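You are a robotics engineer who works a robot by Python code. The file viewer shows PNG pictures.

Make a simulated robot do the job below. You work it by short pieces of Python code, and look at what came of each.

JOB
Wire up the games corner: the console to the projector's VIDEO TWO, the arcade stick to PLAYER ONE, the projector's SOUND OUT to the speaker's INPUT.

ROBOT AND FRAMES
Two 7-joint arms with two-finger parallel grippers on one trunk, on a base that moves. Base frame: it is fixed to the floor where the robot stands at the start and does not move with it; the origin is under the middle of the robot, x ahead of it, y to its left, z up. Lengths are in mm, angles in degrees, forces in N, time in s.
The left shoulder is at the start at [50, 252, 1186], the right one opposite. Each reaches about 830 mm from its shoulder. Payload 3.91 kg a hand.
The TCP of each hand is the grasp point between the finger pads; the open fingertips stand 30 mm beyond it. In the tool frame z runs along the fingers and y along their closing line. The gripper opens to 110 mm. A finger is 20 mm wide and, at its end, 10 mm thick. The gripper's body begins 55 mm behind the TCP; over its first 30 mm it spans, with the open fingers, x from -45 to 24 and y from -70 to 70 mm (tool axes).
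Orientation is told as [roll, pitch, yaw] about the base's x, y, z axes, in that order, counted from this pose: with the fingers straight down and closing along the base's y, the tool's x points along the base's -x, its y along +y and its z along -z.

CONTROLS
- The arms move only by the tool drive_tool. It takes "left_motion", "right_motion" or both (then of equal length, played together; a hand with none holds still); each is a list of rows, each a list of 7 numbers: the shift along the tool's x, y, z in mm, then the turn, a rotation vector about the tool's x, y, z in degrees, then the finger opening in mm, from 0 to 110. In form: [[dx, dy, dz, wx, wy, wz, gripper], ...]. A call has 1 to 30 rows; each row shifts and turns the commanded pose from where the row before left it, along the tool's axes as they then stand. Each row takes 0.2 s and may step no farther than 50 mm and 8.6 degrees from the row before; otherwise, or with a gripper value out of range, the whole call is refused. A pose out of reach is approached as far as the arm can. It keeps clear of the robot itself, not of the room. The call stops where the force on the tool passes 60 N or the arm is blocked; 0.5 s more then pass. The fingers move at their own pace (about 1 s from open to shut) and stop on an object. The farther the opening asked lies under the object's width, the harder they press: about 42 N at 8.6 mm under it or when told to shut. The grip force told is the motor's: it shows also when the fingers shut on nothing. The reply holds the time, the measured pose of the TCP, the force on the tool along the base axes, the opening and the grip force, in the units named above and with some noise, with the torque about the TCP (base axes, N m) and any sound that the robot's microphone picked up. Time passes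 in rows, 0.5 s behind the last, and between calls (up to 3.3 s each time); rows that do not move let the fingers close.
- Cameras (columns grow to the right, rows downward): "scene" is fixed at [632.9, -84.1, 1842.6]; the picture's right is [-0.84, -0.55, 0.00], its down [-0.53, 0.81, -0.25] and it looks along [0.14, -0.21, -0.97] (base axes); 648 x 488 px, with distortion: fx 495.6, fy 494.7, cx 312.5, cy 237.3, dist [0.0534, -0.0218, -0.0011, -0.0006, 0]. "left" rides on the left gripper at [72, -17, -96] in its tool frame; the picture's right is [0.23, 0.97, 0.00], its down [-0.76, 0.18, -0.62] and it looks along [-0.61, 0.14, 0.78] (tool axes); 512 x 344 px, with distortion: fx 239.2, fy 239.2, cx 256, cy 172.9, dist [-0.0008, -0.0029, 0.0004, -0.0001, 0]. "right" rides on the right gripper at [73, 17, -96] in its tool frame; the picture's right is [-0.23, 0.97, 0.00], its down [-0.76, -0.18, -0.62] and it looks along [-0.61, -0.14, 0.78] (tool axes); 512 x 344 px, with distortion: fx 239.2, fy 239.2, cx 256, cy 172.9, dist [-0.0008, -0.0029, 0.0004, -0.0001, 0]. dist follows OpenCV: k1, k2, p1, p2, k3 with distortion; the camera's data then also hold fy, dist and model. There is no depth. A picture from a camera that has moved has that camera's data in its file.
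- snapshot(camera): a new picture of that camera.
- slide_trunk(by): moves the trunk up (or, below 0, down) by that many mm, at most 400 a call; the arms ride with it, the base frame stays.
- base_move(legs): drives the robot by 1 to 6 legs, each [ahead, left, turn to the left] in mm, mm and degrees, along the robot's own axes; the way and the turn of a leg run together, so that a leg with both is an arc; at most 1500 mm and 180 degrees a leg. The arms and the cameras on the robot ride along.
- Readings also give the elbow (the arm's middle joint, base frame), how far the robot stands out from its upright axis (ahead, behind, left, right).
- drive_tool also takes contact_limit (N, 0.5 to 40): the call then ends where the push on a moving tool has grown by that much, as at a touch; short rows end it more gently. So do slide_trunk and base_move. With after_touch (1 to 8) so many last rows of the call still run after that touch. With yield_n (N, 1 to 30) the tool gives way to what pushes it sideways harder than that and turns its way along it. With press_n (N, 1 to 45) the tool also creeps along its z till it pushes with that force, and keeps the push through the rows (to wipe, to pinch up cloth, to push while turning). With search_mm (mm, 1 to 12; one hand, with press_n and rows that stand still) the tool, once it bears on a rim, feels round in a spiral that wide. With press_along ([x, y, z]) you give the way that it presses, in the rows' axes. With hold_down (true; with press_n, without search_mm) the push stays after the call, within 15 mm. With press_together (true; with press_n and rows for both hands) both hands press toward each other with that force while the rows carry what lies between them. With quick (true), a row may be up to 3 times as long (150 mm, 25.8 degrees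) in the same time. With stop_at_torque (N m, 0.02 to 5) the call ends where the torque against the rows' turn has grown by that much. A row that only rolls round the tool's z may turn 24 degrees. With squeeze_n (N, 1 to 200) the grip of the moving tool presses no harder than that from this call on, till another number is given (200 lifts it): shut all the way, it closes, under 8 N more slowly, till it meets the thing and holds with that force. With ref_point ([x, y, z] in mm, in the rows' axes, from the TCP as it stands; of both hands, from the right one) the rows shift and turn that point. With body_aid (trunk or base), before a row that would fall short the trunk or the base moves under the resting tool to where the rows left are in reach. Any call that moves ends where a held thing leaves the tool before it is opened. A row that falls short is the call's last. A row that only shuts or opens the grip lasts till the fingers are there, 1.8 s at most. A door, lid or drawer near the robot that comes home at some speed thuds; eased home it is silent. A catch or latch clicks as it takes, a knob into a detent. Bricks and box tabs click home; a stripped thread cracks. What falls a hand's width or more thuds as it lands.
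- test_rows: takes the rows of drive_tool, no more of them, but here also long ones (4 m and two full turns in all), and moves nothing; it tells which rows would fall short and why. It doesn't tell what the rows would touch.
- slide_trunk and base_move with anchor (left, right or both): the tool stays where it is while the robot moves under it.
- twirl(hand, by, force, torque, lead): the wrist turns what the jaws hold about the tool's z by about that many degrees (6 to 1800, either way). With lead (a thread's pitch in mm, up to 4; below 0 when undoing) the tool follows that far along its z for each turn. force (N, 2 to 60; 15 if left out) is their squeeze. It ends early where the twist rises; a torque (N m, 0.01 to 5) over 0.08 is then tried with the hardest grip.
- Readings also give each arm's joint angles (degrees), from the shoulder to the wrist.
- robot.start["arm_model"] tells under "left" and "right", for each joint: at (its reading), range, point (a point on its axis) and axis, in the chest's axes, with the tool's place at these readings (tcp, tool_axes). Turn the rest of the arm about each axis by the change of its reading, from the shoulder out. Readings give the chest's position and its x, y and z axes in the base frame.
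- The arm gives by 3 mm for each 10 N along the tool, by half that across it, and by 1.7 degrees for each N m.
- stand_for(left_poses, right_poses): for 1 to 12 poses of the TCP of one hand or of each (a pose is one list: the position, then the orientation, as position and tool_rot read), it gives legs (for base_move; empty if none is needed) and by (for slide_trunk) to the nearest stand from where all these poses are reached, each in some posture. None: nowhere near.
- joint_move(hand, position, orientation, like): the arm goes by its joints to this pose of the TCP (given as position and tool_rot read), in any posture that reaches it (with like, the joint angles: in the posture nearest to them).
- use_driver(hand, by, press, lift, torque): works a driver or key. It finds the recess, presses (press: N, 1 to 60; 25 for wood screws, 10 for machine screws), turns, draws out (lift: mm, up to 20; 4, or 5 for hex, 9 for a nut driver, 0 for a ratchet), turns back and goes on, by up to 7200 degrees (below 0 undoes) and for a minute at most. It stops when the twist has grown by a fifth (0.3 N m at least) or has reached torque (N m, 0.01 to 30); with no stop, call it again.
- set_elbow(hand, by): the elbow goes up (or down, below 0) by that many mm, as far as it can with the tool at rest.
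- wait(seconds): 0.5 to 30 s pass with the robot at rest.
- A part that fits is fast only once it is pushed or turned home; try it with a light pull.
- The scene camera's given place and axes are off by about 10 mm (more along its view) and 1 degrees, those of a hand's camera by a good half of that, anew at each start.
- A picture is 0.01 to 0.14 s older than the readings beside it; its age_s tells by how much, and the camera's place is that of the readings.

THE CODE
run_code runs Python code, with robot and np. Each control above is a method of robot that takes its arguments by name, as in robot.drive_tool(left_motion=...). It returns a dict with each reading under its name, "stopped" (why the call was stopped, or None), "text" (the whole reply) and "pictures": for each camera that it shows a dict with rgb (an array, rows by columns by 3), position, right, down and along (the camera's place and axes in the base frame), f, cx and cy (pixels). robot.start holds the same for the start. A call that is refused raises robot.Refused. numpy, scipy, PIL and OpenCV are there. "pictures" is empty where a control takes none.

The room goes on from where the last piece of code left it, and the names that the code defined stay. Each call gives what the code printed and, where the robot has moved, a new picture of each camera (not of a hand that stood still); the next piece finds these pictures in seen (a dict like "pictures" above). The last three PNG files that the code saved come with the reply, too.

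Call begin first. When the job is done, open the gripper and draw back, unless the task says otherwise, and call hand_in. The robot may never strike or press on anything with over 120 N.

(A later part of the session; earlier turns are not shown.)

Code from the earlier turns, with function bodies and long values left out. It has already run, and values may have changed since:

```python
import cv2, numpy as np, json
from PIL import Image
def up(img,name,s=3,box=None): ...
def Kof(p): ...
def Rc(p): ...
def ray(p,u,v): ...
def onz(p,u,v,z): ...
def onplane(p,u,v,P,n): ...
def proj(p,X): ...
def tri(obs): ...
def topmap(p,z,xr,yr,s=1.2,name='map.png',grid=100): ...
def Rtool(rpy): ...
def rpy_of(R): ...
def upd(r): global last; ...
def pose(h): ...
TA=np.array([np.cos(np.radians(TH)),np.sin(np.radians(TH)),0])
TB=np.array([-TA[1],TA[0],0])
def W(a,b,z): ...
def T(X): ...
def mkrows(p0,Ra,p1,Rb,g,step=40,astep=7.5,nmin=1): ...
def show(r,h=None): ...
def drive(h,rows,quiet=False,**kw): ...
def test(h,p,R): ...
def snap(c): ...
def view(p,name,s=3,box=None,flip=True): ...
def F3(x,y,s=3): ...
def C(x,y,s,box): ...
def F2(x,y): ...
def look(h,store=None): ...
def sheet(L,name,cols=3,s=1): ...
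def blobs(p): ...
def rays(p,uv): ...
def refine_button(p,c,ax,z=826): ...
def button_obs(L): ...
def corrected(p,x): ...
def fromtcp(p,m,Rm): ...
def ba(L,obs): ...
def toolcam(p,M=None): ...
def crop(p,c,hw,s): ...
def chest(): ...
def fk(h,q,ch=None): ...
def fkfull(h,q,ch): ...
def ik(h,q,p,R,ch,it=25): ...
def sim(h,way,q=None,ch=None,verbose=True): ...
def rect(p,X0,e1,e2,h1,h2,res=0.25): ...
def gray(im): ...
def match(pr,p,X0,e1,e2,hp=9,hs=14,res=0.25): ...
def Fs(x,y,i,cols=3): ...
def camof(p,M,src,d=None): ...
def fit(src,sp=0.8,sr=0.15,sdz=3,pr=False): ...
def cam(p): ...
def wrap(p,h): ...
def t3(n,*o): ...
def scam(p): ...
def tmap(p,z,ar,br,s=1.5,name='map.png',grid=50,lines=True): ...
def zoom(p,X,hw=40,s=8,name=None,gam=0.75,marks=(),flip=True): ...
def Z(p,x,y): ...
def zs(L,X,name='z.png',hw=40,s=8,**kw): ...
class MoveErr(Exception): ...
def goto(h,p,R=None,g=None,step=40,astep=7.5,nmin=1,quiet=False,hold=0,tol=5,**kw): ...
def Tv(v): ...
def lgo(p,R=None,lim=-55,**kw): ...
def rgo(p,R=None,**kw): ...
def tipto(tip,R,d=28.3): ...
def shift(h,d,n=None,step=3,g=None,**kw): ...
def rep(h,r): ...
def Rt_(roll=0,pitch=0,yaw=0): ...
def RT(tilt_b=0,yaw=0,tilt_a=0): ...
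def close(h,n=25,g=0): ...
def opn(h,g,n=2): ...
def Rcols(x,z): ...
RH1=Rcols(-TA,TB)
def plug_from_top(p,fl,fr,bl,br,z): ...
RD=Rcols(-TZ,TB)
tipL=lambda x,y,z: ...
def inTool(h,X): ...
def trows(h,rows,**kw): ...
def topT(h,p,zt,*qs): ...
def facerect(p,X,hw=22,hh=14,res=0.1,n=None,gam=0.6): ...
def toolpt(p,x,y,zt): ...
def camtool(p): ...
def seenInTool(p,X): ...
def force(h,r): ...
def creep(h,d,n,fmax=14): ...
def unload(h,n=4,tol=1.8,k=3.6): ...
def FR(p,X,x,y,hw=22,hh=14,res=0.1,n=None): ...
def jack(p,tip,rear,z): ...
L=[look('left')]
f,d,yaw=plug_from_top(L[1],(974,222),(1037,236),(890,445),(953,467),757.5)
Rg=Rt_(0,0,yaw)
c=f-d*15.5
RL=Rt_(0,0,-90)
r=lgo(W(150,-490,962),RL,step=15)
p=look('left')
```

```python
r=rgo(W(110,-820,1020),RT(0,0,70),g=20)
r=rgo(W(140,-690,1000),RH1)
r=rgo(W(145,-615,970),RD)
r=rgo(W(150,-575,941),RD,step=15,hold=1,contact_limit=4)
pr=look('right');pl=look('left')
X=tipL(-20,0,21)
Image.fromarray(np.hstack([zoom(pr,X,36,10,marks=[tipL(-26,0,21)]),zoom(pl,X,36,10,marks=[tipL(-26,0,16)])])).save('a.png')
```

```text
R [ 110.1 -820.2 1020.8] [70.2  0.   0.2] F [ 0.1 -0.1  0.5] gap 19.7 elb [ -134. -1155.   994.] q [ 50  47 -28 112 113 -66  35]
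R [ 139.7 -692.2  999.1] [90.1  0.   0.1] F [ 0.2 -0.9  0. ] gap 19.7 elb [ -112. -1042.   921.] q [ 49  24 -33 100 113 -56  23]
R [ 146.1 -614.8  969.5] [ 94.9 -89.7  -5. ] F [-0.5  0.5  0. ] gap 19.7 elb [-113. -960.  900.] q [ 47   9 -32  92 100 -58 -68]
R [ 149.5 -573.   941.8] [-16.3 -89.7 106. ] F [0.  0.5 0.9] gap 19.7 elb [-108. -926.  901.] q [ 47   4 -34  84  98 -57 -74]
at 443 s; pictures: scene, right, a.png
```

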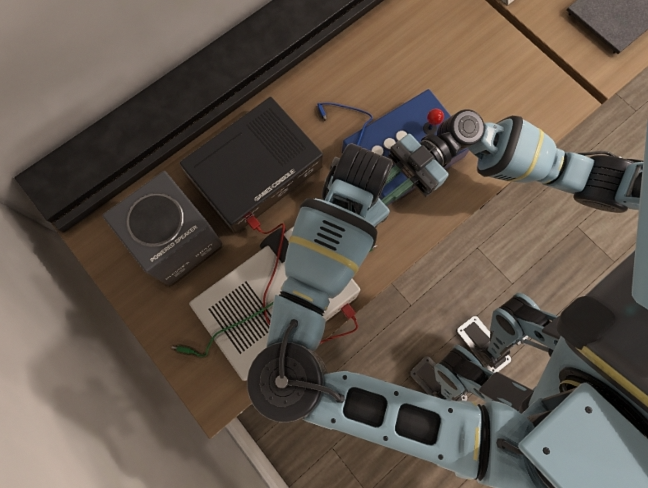

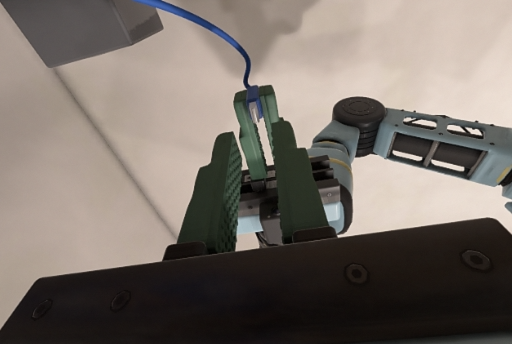

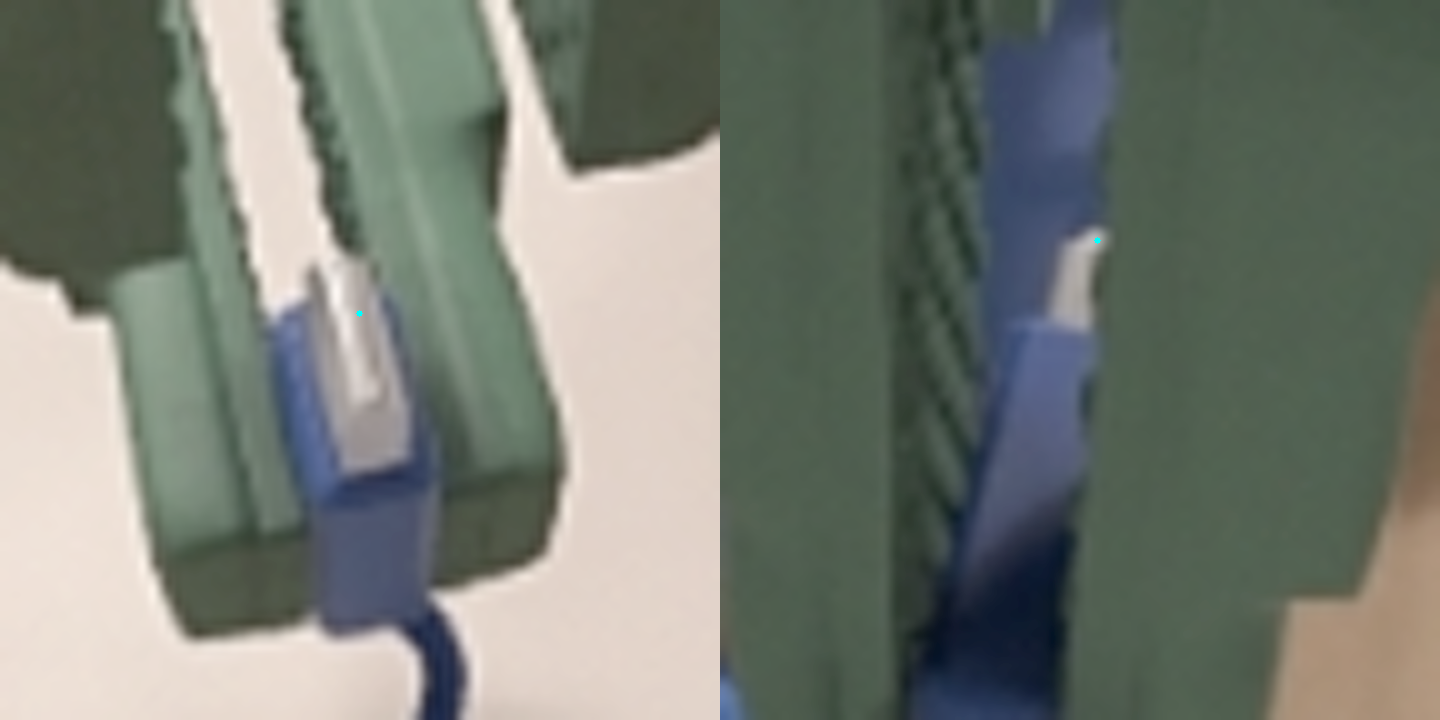

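```python
Xa=t3('corner +a top',Z(pr,386,296),Z(pl,1014,320));Xb=t3('tip top',Z(pr,336,258),Z(pl,1095,228))
Xd=onplane(*Z(pr,272,324),Xa,TB);Xc=onplane(*Z(pr,382,493),Xa,TB)
for X in (Xa,Xd,Xb,Xc): print(seenInTool(pl,X),seenInTool(pr,X))
c=(seenInTool(pr,(Xa+Xd)/2)+seenInTool(pr,Xc))/2;print(c)
adv=c[2]-31
r=trows('right',[[c[0]/2,c[1]/2,(adv-18)/2,0,0,0,14]]*2)
r=trows('right',[[0,0,2,0,0,0,14]]*9,contact_limit=3)
pr=look('right');pl=look('left')
X=pose('right')[0]+pose('right')[1][:,2]*30
zs([pr,pl],X,hw=40,s=9)
```

```text
corner +a top [ 153.9 -506.5  945.8] [0.4, 0.4]
tip top [ 150.2 -515.8  945. ] [0.6, 0.6]
[-18.04   3.64  17.65] [-3.86 -4.81 66.82]
[-18.03  -5.02  18.12] [-3.38  3.84 66.8 ]
[-27.27  -0.    18.41] [-3.09 -1.21 57.58]
[-17.97  -0.38  31.68] [10.18 -0.79 66.9 ]
[ 3.28 -0.64 66.85]
R [ 149.3 -556.8  939. ] [-17.3 -89.8 107.1] F [-0.4  0.7  0. ] M [-0.01  0.01  0.01] gap 13.7 0.0
R [ 150.7 -537.4  938.9] [-14.7 -89.7 104.6] F [-0.9 -0.2 -0.4] M [0.02 0.03 0.01] gap 13.7 0.0
at 446 s; pictures: scene, right, z.png
```

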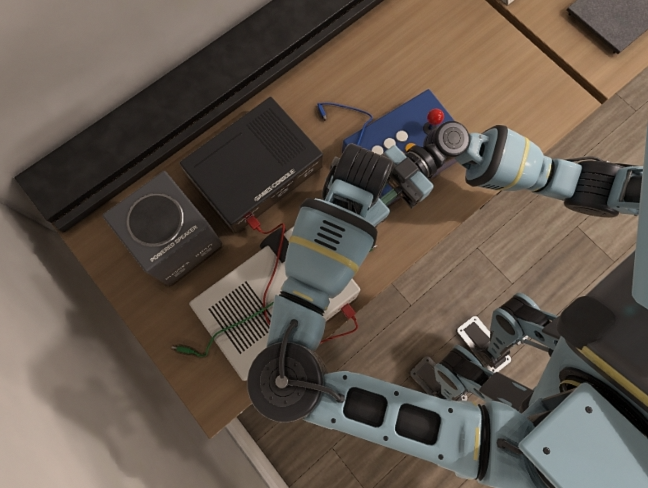

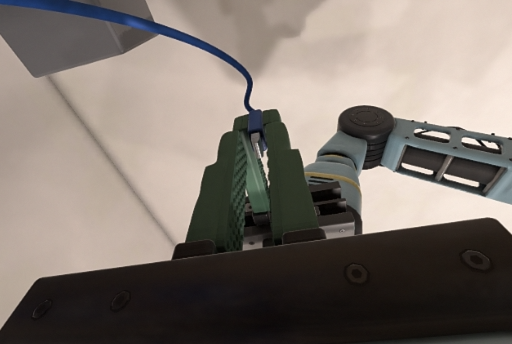

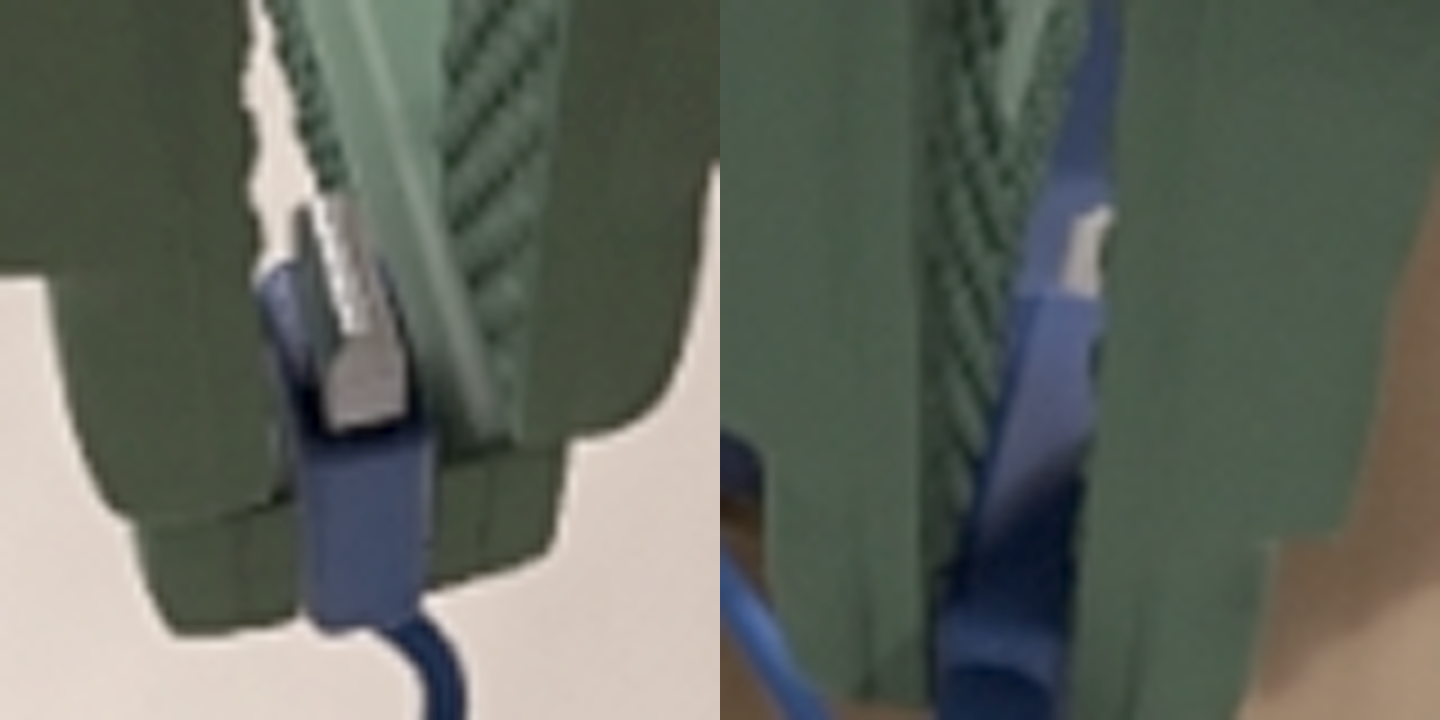

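```python
r=trows('right',[[-0.8,1.2,0,0,0,0,14],[0,0,0,0,0,0,14]])
r=close('right',30);rep('left',r)
r=opn('left',32,3)
r=trows('right',[[0,0,0,0,0,7.5,0]]*12+[[0,0,0,0,0,0,0]])
pr=look('right');pl=look('left')
Pr,Rr=pose('right');sh=Pr+Rr[:,2]*31
print(inTool('left',sh))
zs([pr,pl],sh+Rr[:,2]*10,hw=45,s=8)
```

```text
R [ 150.7 -537.4  939.8] [-22.4 -89.7 112.2] F [ 0.3 -0.1 -0.9] M [ 0.03  0.01 -0.01] gap 13.7 0.1
R [ 149.9 -539.2  939.2] [-20.  -89.7 109.7] F [0.8 0.2 0.3] M [-0.01 -0.01 -0.03] gap 3.4 26.3
L [ 150.4 -488.2  962.1] [  0.1  -0.2 -90.2] F [-0.5 -0.2 -0. ] M [-0.01  0.04 -0.03] gap 7.7 32.0
L [ 150.4 -488.2  962.1] [  0.1  -0.2 -90.2] F [-0.3 -0.2  0.2] M [ 0.01 -0.03  0.01] gap 32.1 0.2
R [ 149.4 -538.   939.2] [89.9  0.1 -0.1] F [0.5 0.7 0.9] M [-0.   -0.03 -0.03] gap 3.4 25.8
[-18.72  -0.88  22.92]
at 452 s; pictures: scene, right, left, z.png
```

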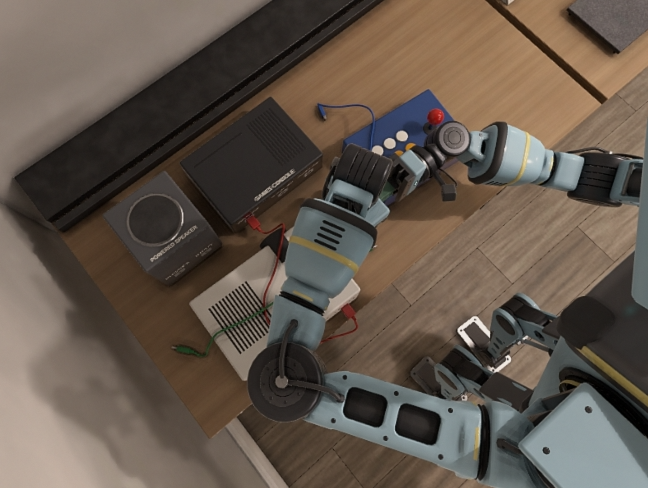

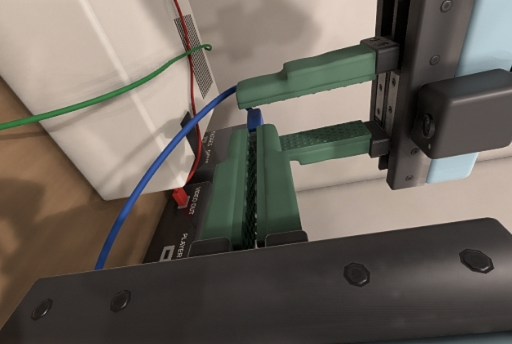

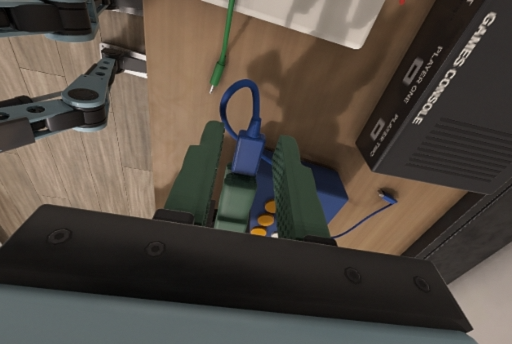

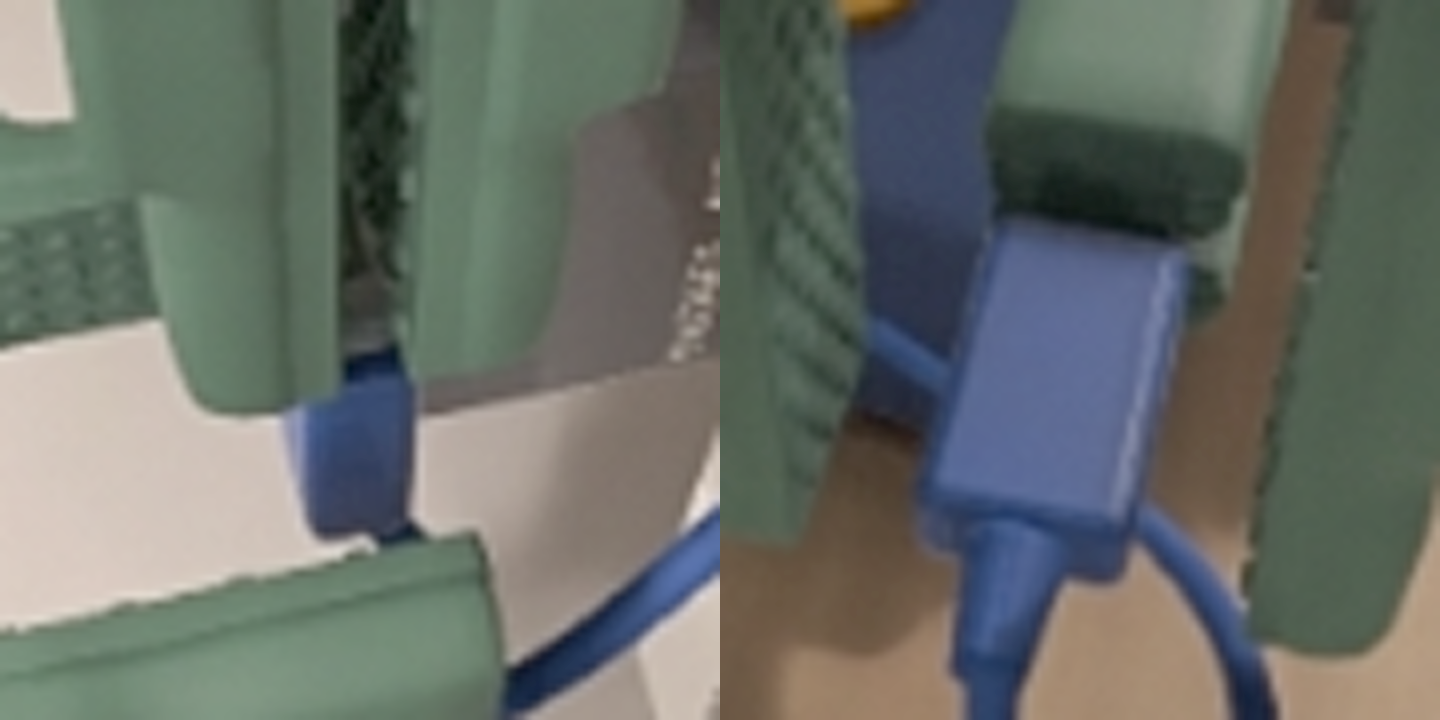

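```python
zt=inTool('left',sh)[2]-4.2
o=topT('left',pl,zt,(1000,212),(1188,243),(921,490),(1132,524))
yc=o[:,1].mean();xs=o[2:,0].mean()-26.5;print(yc,xs)
r=trows('left',[[xs+16,yc,zt+4.2-22.5,0,0,0,32],[0,0,0,0,0,0,32]],contact_limit=3)
r=close('left',45);rep('right',r)
r=opn('right',16,2)
r=trows('right',[[0,0,-10,0,0,0,16]]*3+[[0,0,0,0,0,0,50]]*2)
pr=look('right');pl=look('left')
zs([pr,pl],tipL(-15,0,20),hw=40,s=9)
```

```text
[[-18.4, 7.1, 18.7], [-18.8, -7.9, 18.7], [7.7, 6.8, 18.7], [6.9, -8.3, 18.7]]
-0.5497853335242298 -19.176223273462398
L [ 149.7 -491.9  963.9] [  0.1  -0.1 -90.2] F [-1.1 -0.8  0.2] M [-0.01 -0.01  0.  ] gap 32.1 0.0
L [ 149.4 -491.9  963.9] [  0.   -0.1 -90.2] F [-0.6  0.2  0. ] M [-0.04  0.07  0.02] gap 14.8 42.1
R [ 149.6 -537.9  939.2] [90.  -0.1 -0.1] F [ 0.6 -0.1  0.1] M [-0.03 -0.03 -0.04] gap 3.4 26.3
R [ 149.5 -537.8  939.2] [90.  -0.1 -0.1] F [ 0.5 -0.  -0.2] M [-0.01 -0.   -0.02] gap 16.2 0.1
R [ 149.2 -569.4  938.7] [90.   0.  -0.1] F [ 0.5 -0.2  0.2] M [ 0.    0.   -0.02] gap 50.6 0.0
at 456 s; pictures: scene, right, left, z.png
```

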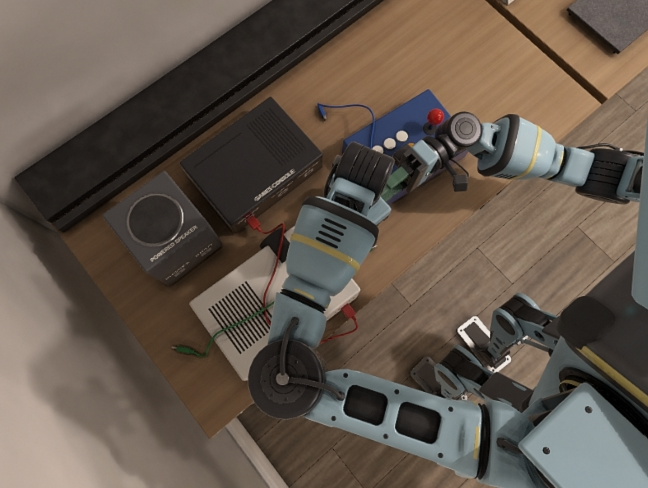

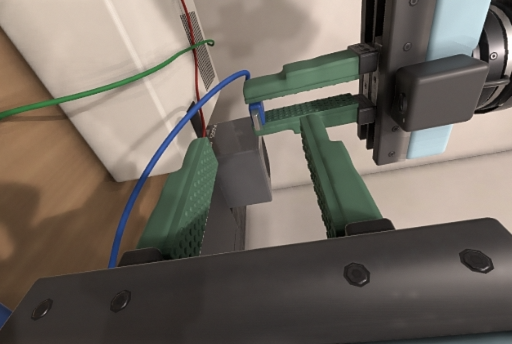

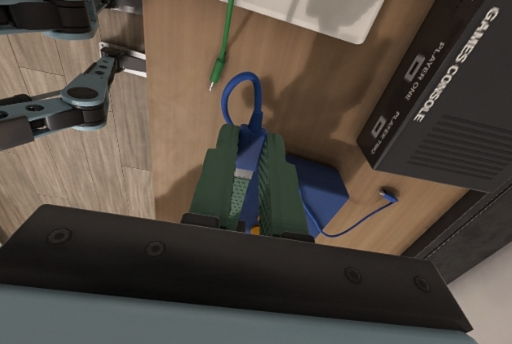

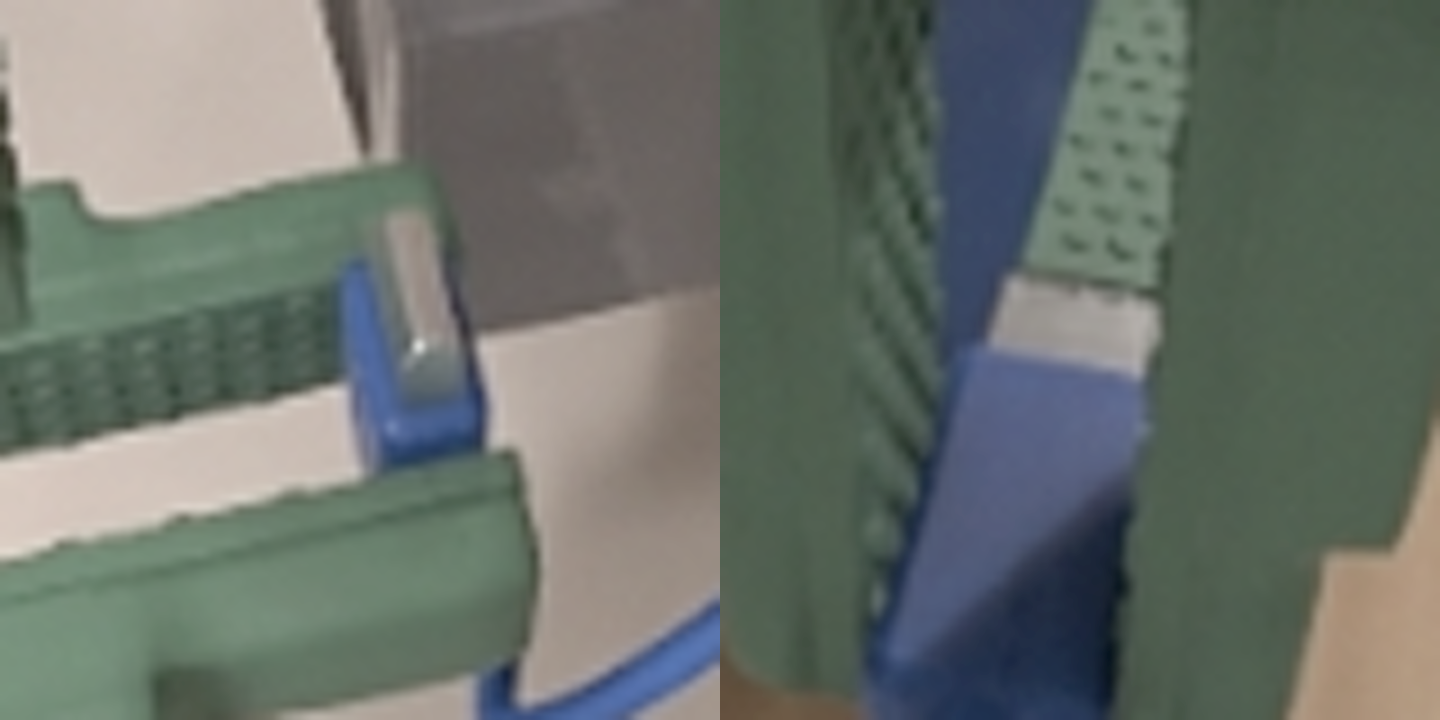

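```python
o=[]
for n,u,v in [('shoulder +a top',(342,265),(962,345)),('tip +a',(406,212),(1012,273)),('tip -a',(432,340),(1160,297))]:
    X=t3(n,Z(pr,*u),Z(pl,*v));o.append(seenInTool(pl,X));print('   ',o[-1])
print(toolpt(pl,1012,273,23),toolpt(pl,990,340,21.5),toolpt(pl,1150,360,21.5))
r=rgo(W(120,-690,1000),RH1,g=50)
r=rgo(W(100,-850,1010),RT(0,0,50))
R_=Rt_(0,0,0)
r=lgo(W(220,-480,900),Rt_(0,0,-30),step=15)
r=lgo(W(280,-475,860),R_,step=15,hold=1,contact_limit=4);L=[look('left')]
r=lgo(W(284,-452,802),R_,step=10,hold=1,contact_limit=4);look('left',L)
Image.fromarray(np.vstack([np.hstack([facerect(p,W(326,b,778)) for p in L]) for b in (-451,-527)])).save('b.png')
```

```text
shoulder +a top [ 157.1 -506.6  943.4] [0.2, 0.2]
    [-14.22   7.1   20.14]
tip +a [ 155.4 -517.   939. ] [0.7, 0.7]
    [-24.68   5.36  24.59]
tip -a [ 144.6 -517.3  939.4] [0.3, 0.3]
    [-24.96  -5.42  24.29]
[-23.87   5.7   23.  ] [-16.27   5.67  21.5 ] [-17.08  -5.61  21.5 ]
R [ 119.3 -688.5 1000.1] [89.8 -0.1 -0.2] F [1.  0.1 0. ] gap 50.6 elb [ -130. -1039.   913.] q [ 45  24 -31 105 108 -56  26]
R [ 101.3 -851.3 1009.9] [49.9 -0.2  0.2] F [0.4 0.5 0.1] gap 50.6 elb [ -127. -1173.  1024.] q [ 58  52 -31 116 101 -77  46]
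L [ 219.  -479.4  899.6] [ -0.1   0.3 -29.8] F [-0.1 -0.   0.2] gap 14.8 elb [   6. -257. 1112.] q [ 95  34 -82  85  77 -88  21]
L [ 280.4 -475.8  858.6] [-0.2 -0.1  0.1] F [0.8 0.6 0.8] gap 14.8 elb [  22. -310. 1095.] q [ 93  24 -82  63  75 -83  38]
L [ 283.6 -453.1  804.5] [-0.2 -0.1  0.1] F [-0.3  0.   0.7] gap 14.8 elb [  16. -316. 1069.] q [ 88  23 -82  55  73 -77  32]
at 468 s; pictures: scene, right, left, b.png
```

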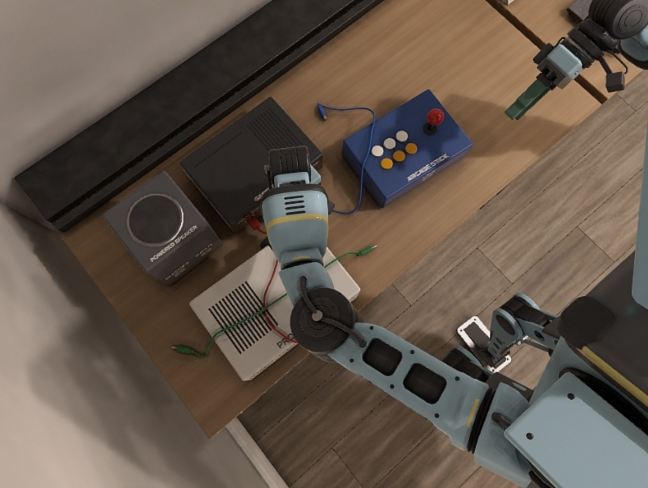

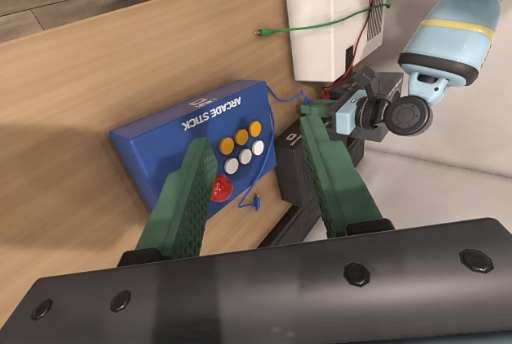

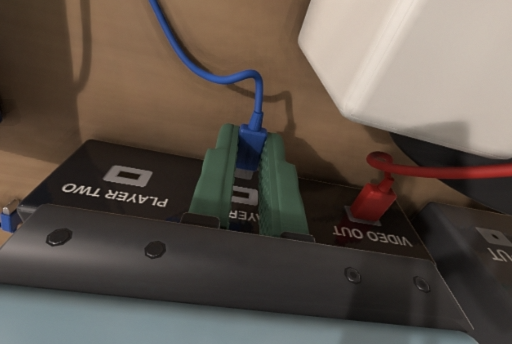

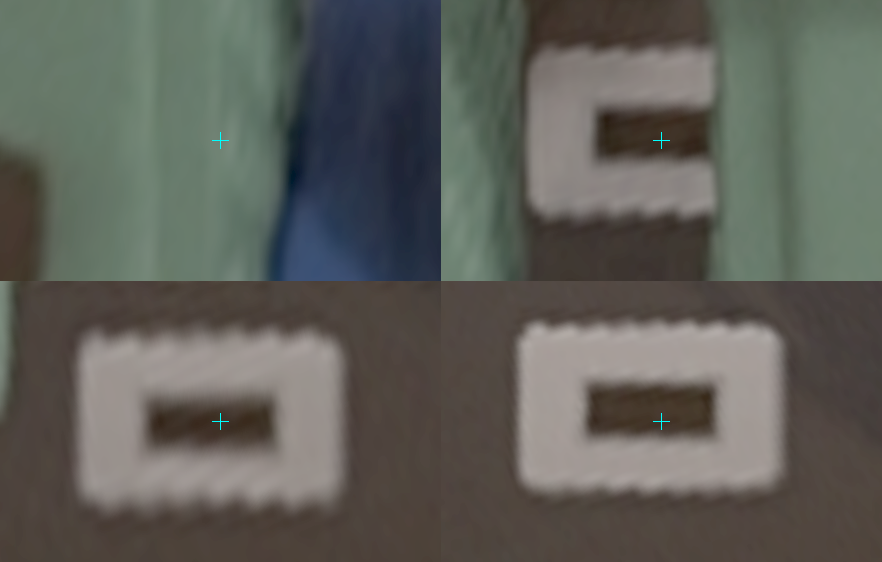

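```python
TIP=np.array([-25.0,0.0,24.3]);p=L[1]
P1=W(326,-451,778.6)
d=seenInTool(p,P1)-TIP;print(d)
r=trows('left',[[(d[0]+4)/4,d[1]/4,d[2]/4,0,0,0,0]]*4+[[0]*7],contact_limit=3)
p=look('left');zoom(p,tipL(*TIP),28,14,'a.png',gam=0.6,marks=[tipL(*TIP)]);
```

```text
[-16.4    1.58   1.8 ]
L [ 296.9 -450.6  800.9] [-0.2 -0.2  0.1] F [0.1 0.8 0.4] M [ 0.    0.   -0.02] gap 14.8 41.8
at 469 s; pictures: scene, left, a.png
```

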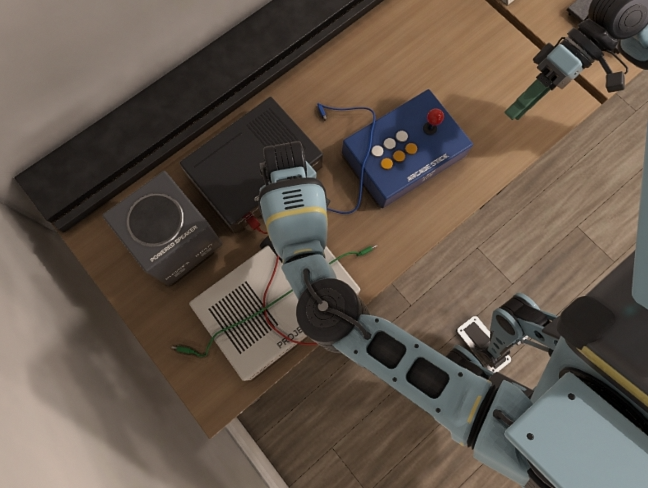

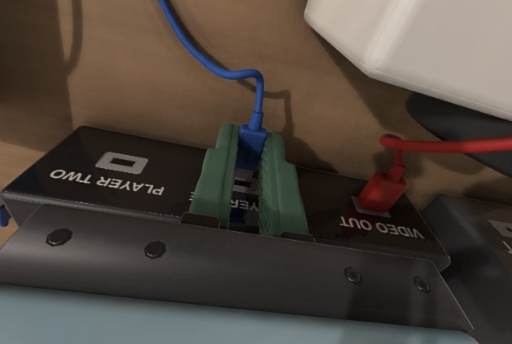

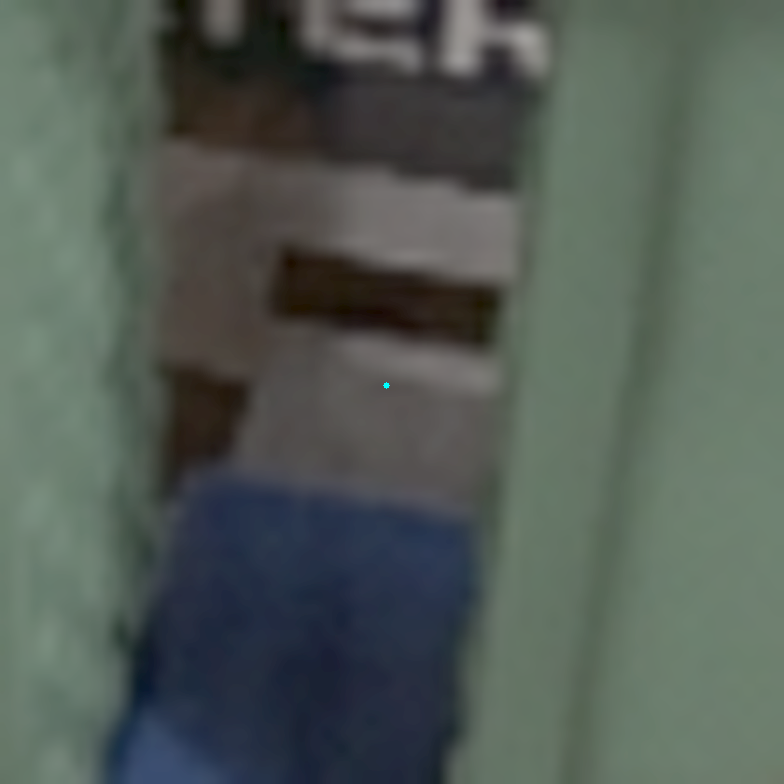

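```python
e=seenInTool(p,onplane(*Z(p,278,280),P1,TA));print('slot left edge',e)
dy=e[1]-6.45-TIP[1];dz=np.clip(e[2]-TIP[2],-1.2,1.2);print(dy,dz)
r=trows('left',[[0,dy,dz,0,0,0,0],[0]*7])
r=trows('left',[[-1,0,0,0,0,0,0]]*12,contact_limit=4)
r=creep('left',(1.2,0,0),14,13)
p=look('left');zoom(p,tipL(*TIP),28,14,'a.png',gam=0.6,marks=[tipL(*TIP)]);
```

```text
slot left edge [-28.9    6.51  23.47]
0.05677869570197647 -0.8343403704609109
L [ 297.4 -450.1  801.7] [-0.2 -0.2  0.1] F [-0.8 -0.8  0.1] M [-0.03  0.02  0.01] gap 14.8 41.8
L [ 304.3 -449.1  801.5] [-0.2  0.   0.1] F [-0.2 -0.3  0. ] M [ 0.02 -0.01  0.01] gap 14.8 42.4 stopped in row 10 (left hand): the force on the tool changed by as much as was asked; the commanded pose now lies on the row's line, as far along as the tool got
L [ 304.3 -449.3  801.5] [0.2 0.  0.1] F [-3.   0.   0.9] M [ 0.    0.13 -0.01] gap 14.8 42.3
L [ 304.5 -449.4  801.6] [0.3 0.2 0.1] F [-5.7  0.7  1.2] M [0.02 0.12 0.01] gap 14.8 41.6
L [ 305.  -449.7  802.4] [0.3 0.3 0.1] F [-6.6  1.3  1.5] M [ 0.01  0.14 -0.02] gap 14.8 41.5
L [ 305.5 -449.9  802.4] [0.3 0.3 0.1] F [-8.4  1.6  1.6] M [0.07 0.18 0.03] gap 14.8 41.9
L [ 306.7 -449.9  802.3] [ 0.4  0.4 -0.1] F [-9.5 -0.1  1.6] M [0.01 0.17 0.  ] gap 14.8 41.8
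L [ 307.4 -450.5  802.1] [0.4 0.5 0. ] F [-11.6   0.5   2. ] M [ 0.02  0.25 -0.02] gap 14.8 41.8
L [ 309.5 -449.9  802.2] [ 0.3  0.4 -0.1] F [-8.6 -0.5  1.3] M [-0.03  0.18 -0.03] gap 14.8 42.3
L [ 312.  -449.1  802.4] [0.4 0.4 0. ] F [-8.9  1.   1.5] M [0.   0.2  0.05] gap 14.8 42.1 heard: snap
L [ 312.4 -449.1  802.4] [0.4 0.5 0. ] F [-10.4   0.2   1.6] M [-0.    0.18 -0.01] gap 14.8 41.7
L [ 312.4 -449.1  802.5] [0.3 0.6 0. ] F [-12.9   0.2   2.2] M [0.02 0.27 0.02] gap 14.8 42.4
at 479 s; pictures: scene, left, a.png
```

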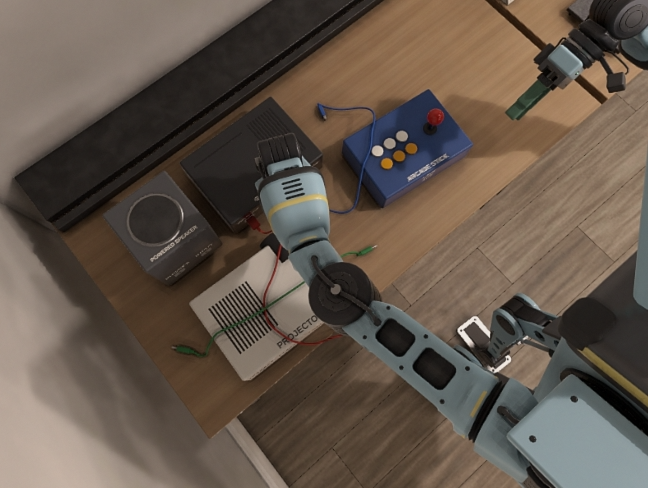

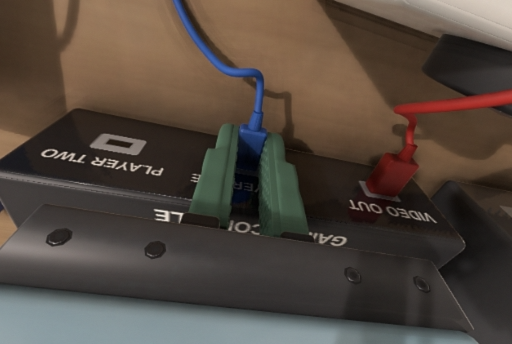

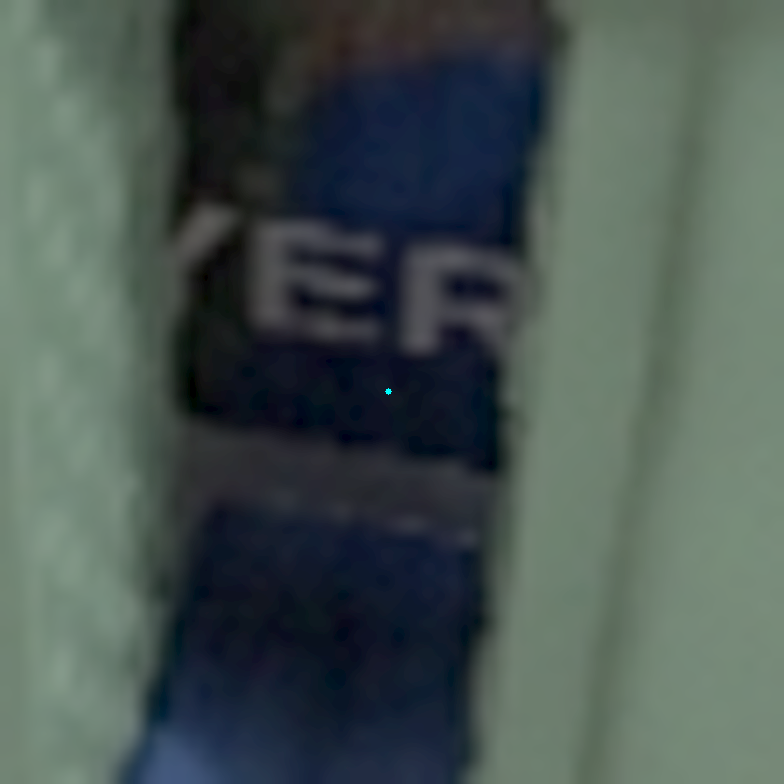

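```python
r=creep('left',(0.8,0,0),1,13)
r=unload('left')
r=opn('left',28,3)
r=shift('left',(0,0,50),step=8,contact_limit=4)
r=lgo(W(290,-480,890),R_,g=90,step=15,hold=1)
p=look('left');view(p,'a.png',2);zoom(p,W(315,-451,778),40,8,'b.png',gam=0.6);
r=lgo(W(230,-520,930),Rt_(0,0,20),g=60)
r=rgo(W(100,-1000,1010),RT(0,0,30))
r=upd(robot.base_move(legs=[[97,-45,0]],contact_limit=6));print(T(list(r['robot x, y, heading'][:2])+[0]),T(r['left_elbow']),T(r['left_position']),T(r['right_position']),r['stopped'])
r=upd(robot.slide_trunk(by=-90,anchor='both'));print(r['stopped'],T(r['chest position']),T(r['left_elbow']),T(r['left_position']),T(r['right_position']))
```

```text
L [ 312.5 -449.1  802.5] [ 0.3  0.7 -0.1] F [-14.9  -0.5   1.7] M [-0.02  0.3   0.05] gap 14.8 41.9
L [ 312.5 -449.1  802.5] [ 0.3  0.7 -0.1] F [-15.   -0.2   1.7] M [-0.04  0.3   0.04] gap 14.8 41.5
L [ 312.4 -449.1  802.4] [0.3 0.2 0. ] F [-7.5  0.4  1.2] M [0.02 0.18 0.04] gap 14.8 41.8
L [ 312.1 -449.1  802.3] [ 0.2 -0.2  0.1] F [0.1 0.2 0.5] M [0.   0.02 0.  ] gap 14.8 42.2
L [ 311.4 -449.9  803. ] [ 0.2 -0.2  0.1] F [-0.1 -0.1  0.3] M [ 0.01 -0.01  0.  ] gap 27.5 0.0
L [ 311.2 -449.6  852.4] [ 0.2 -0.2  0.1] F [ 0.3 -0.2  0. ] M [ 0.01 -0.04  0.  ] gap 27.5 0.1
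L [ 288.4 -480.6  890.2] [-0.2  0.2 -0.1] F [-0.2  0.4 -0.3] gap 90.0 elb [  30. -315. 1105.] q [ 96  23 -80  62  75 -87  38]
L [ 231.3 -520.3  930.3] [ 0.  -0.1 20.2] F [ 0.1  1.4 -0.2] gap 60.0 elb [  21. -293. 1106.] q [ 95  27 -76  82  75 -94  73]
R [  100.3 -1000.3  1008.7] [30.1  0.2  0. ] F [ 0.6 -0.   1. ] gap 50.6 elb [ -169. -1225.  1086.] q [ 59  66 -28 110 102 -91  35]
[-230.14 -716.34    0.  ] [ 118.61 -336.92 1107.8 ] [ 327.97 -564.1   930.9 ] [  198.34 -1044.66  1008.6 ] None
None [-174.96 -714.43 1104.4 ] [ 146.6  -324.85 1047.9 ] [ 327.25 -563.48  932.3 ] [  195.66 -1044.12  1009.  ]
at 494 s; pictures: scene, right, left, a.png, b.png
```

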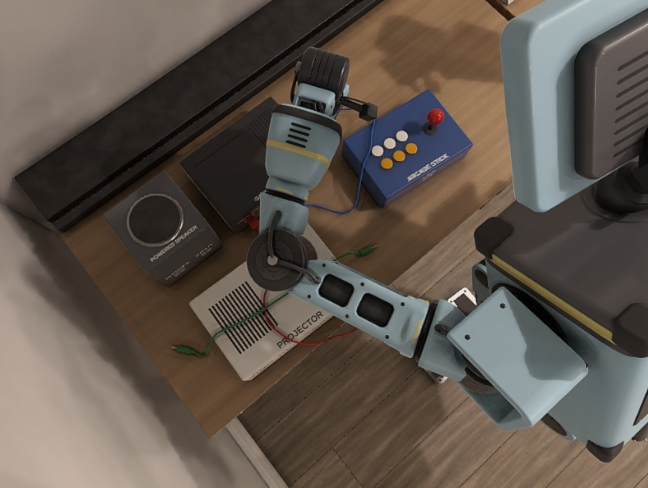

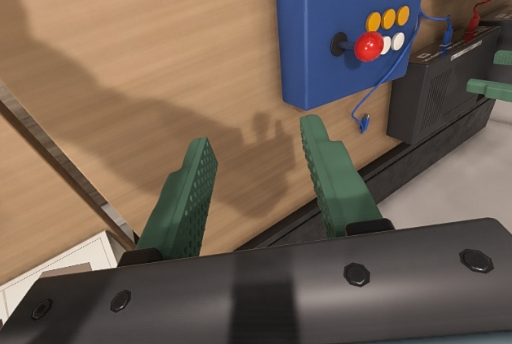

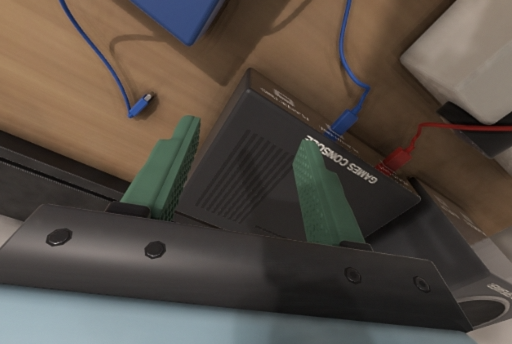

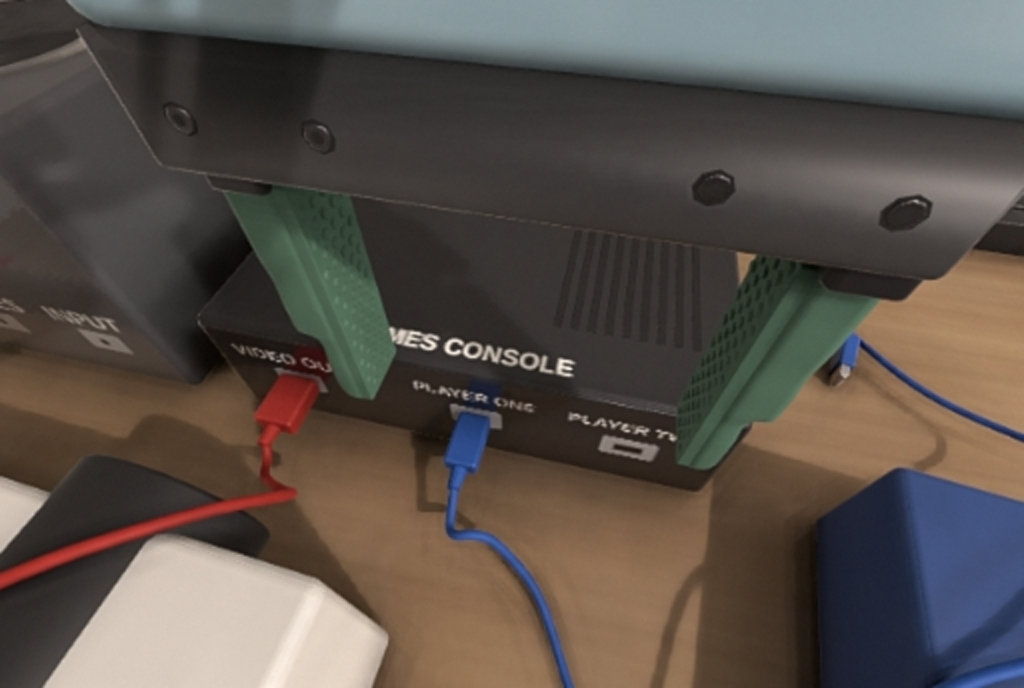

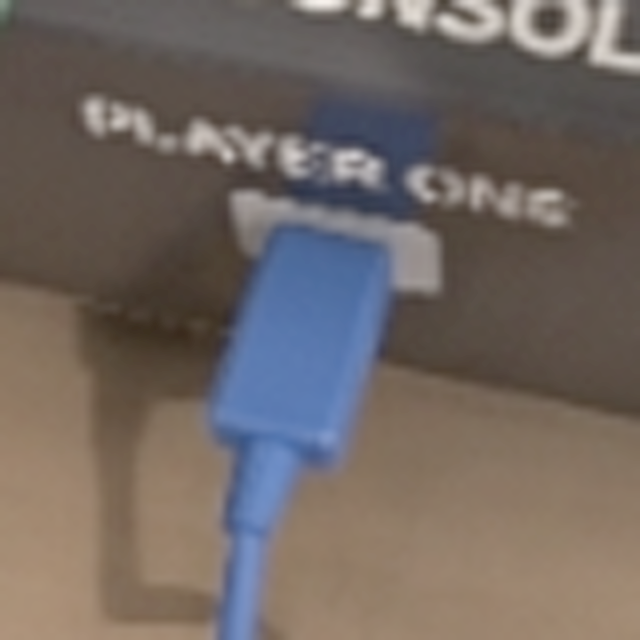

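```python
pU=look('left')
r=lgo(W(230,-440,940),Rt_(0,0,0),g=20)
r=upd(robot.base_move(legs=[[0,105,0]],contact_limit=6));print(T(list(r['robot x, y, heading'][:2])+[0]),T(r['left_elbow']),T(r['left_position']),T(r['right_position']),r['stopped'])
sim('right',[(W(330,-850,980),Rt_(0,0,70)),(W(430,-680,900),Rt_(0,0,150)),(W(440,-657,772),Rt_(0,0,155)),(W(300,-680,950),Rt_(0,0,110))])
```

```text
L [ 230.1 -440.4  937.4] [ 0.1  0.  -0.1] F [0.9 0.6 0.4] gap 19.6 elb [  48. -201. 1057.] q [ 108   56  -68  116   89 -103   58]
[-233.52 -608.78    0.  ] [  46.56  -96.58 1060.8 ] [ 229.05 -336.42  938.4 ] [ 196.82 -938.72 1008.  ] None
sim [ 330. -850.  980.] q [ 109.   37.  -58.   90.   80. -114.  -21.] elbow [  121. -1042.  1048.] max b -1042 min z 1003 err 0.0
sim [ 430. -680.  900.] q [ 114.    3.  -72.   44.   73.  -97. -111.] elbow [ 174. -851. 1061.] max b -851 min z 1047 err 0.0
sim [ 440. -657.  772.] q [ 106.  -12.  -74.   15.   68.  -81. -129.] elbow [ 154. -767. 1020.] max b -767 min z 1020 err 2.7
sim [ 300. -680.  950.] q [ 107.   16.  -62.   90.   76. -113.  -43.] elbow [ 163. -932. 1027.] max b -822 min z 1007 err 0.0
at 498 s; pictures: scene, right, left
```

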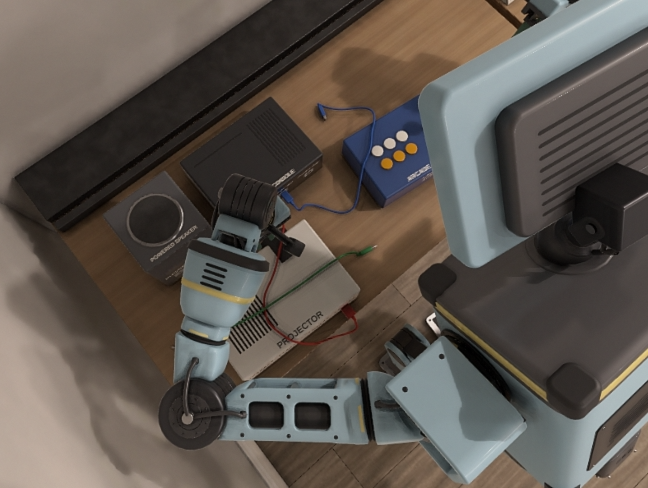

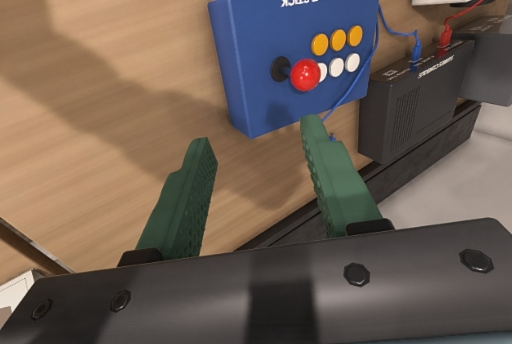

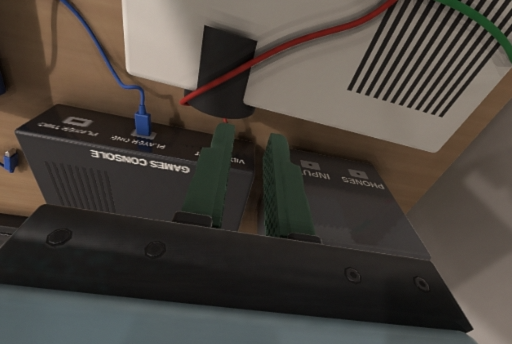

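```python
r=lgo(W(230,-390,930),Rt_(0,0,0))
r=upd(robot.slide_trunk(by=-35,anchor='both'));print(r['stopped'],T(r['chest position']),T(r['left_elbow']),T(r['left_position']),T(r['right_position']))
r=rgo(W(330,-860,990),Rt_(0,0,70),g=90)
r=rgo(W(430,-700,900),Rt_(0,0,110),hold=1);L=[look('right')]
r=rgo(W(440,-660,835),Rt_(0,0,155),hold=1,step=15);look('right',L)
zs([pU]+L,W(437,-657,752),hw=32,s=8)
```

```text
L [ 230.9 -389.7  930.4] [0.2 0.1 0. ] F [0.5 0.3 0.4] gap 19.6 elb [  83. -128. 1049.] q [ 108   48  -69  116   87 -104   66]
None [-169.83 -609.69 1068.1 ] [  91.37 -129.67 1027.4 ] [ 230.49 -389.76  930.5 ] [ 196.35 -938.87 1010.4 ]
R [ 330.2 -861.3  988.4] [ 0.1 -0.1 70.1] F [-0.7  0.4 -0.7] gap 90.2 elb [  110. -1063.  1104.] q [ 130   42  -81   89   96 -104  -22]
R [ 431.  -700.1  900.6] [  0.2   0.  110.1] F [-0.4  0.3  0.6] gap 90.2 elb [ 180. -879. 1069.] q [125   8 -87  49  89 -94 -69]
R [ 440.8 -657.8  835. ] [ -0.1   0.2 154.9] F [-0.7  0.1 -0.3] gap 90.2 elb [ 179. -824. 1035.] q [ 118   -2  -87   36   85  -88 -117]
at 507 s; pictures: scene, right, left, z.png
```

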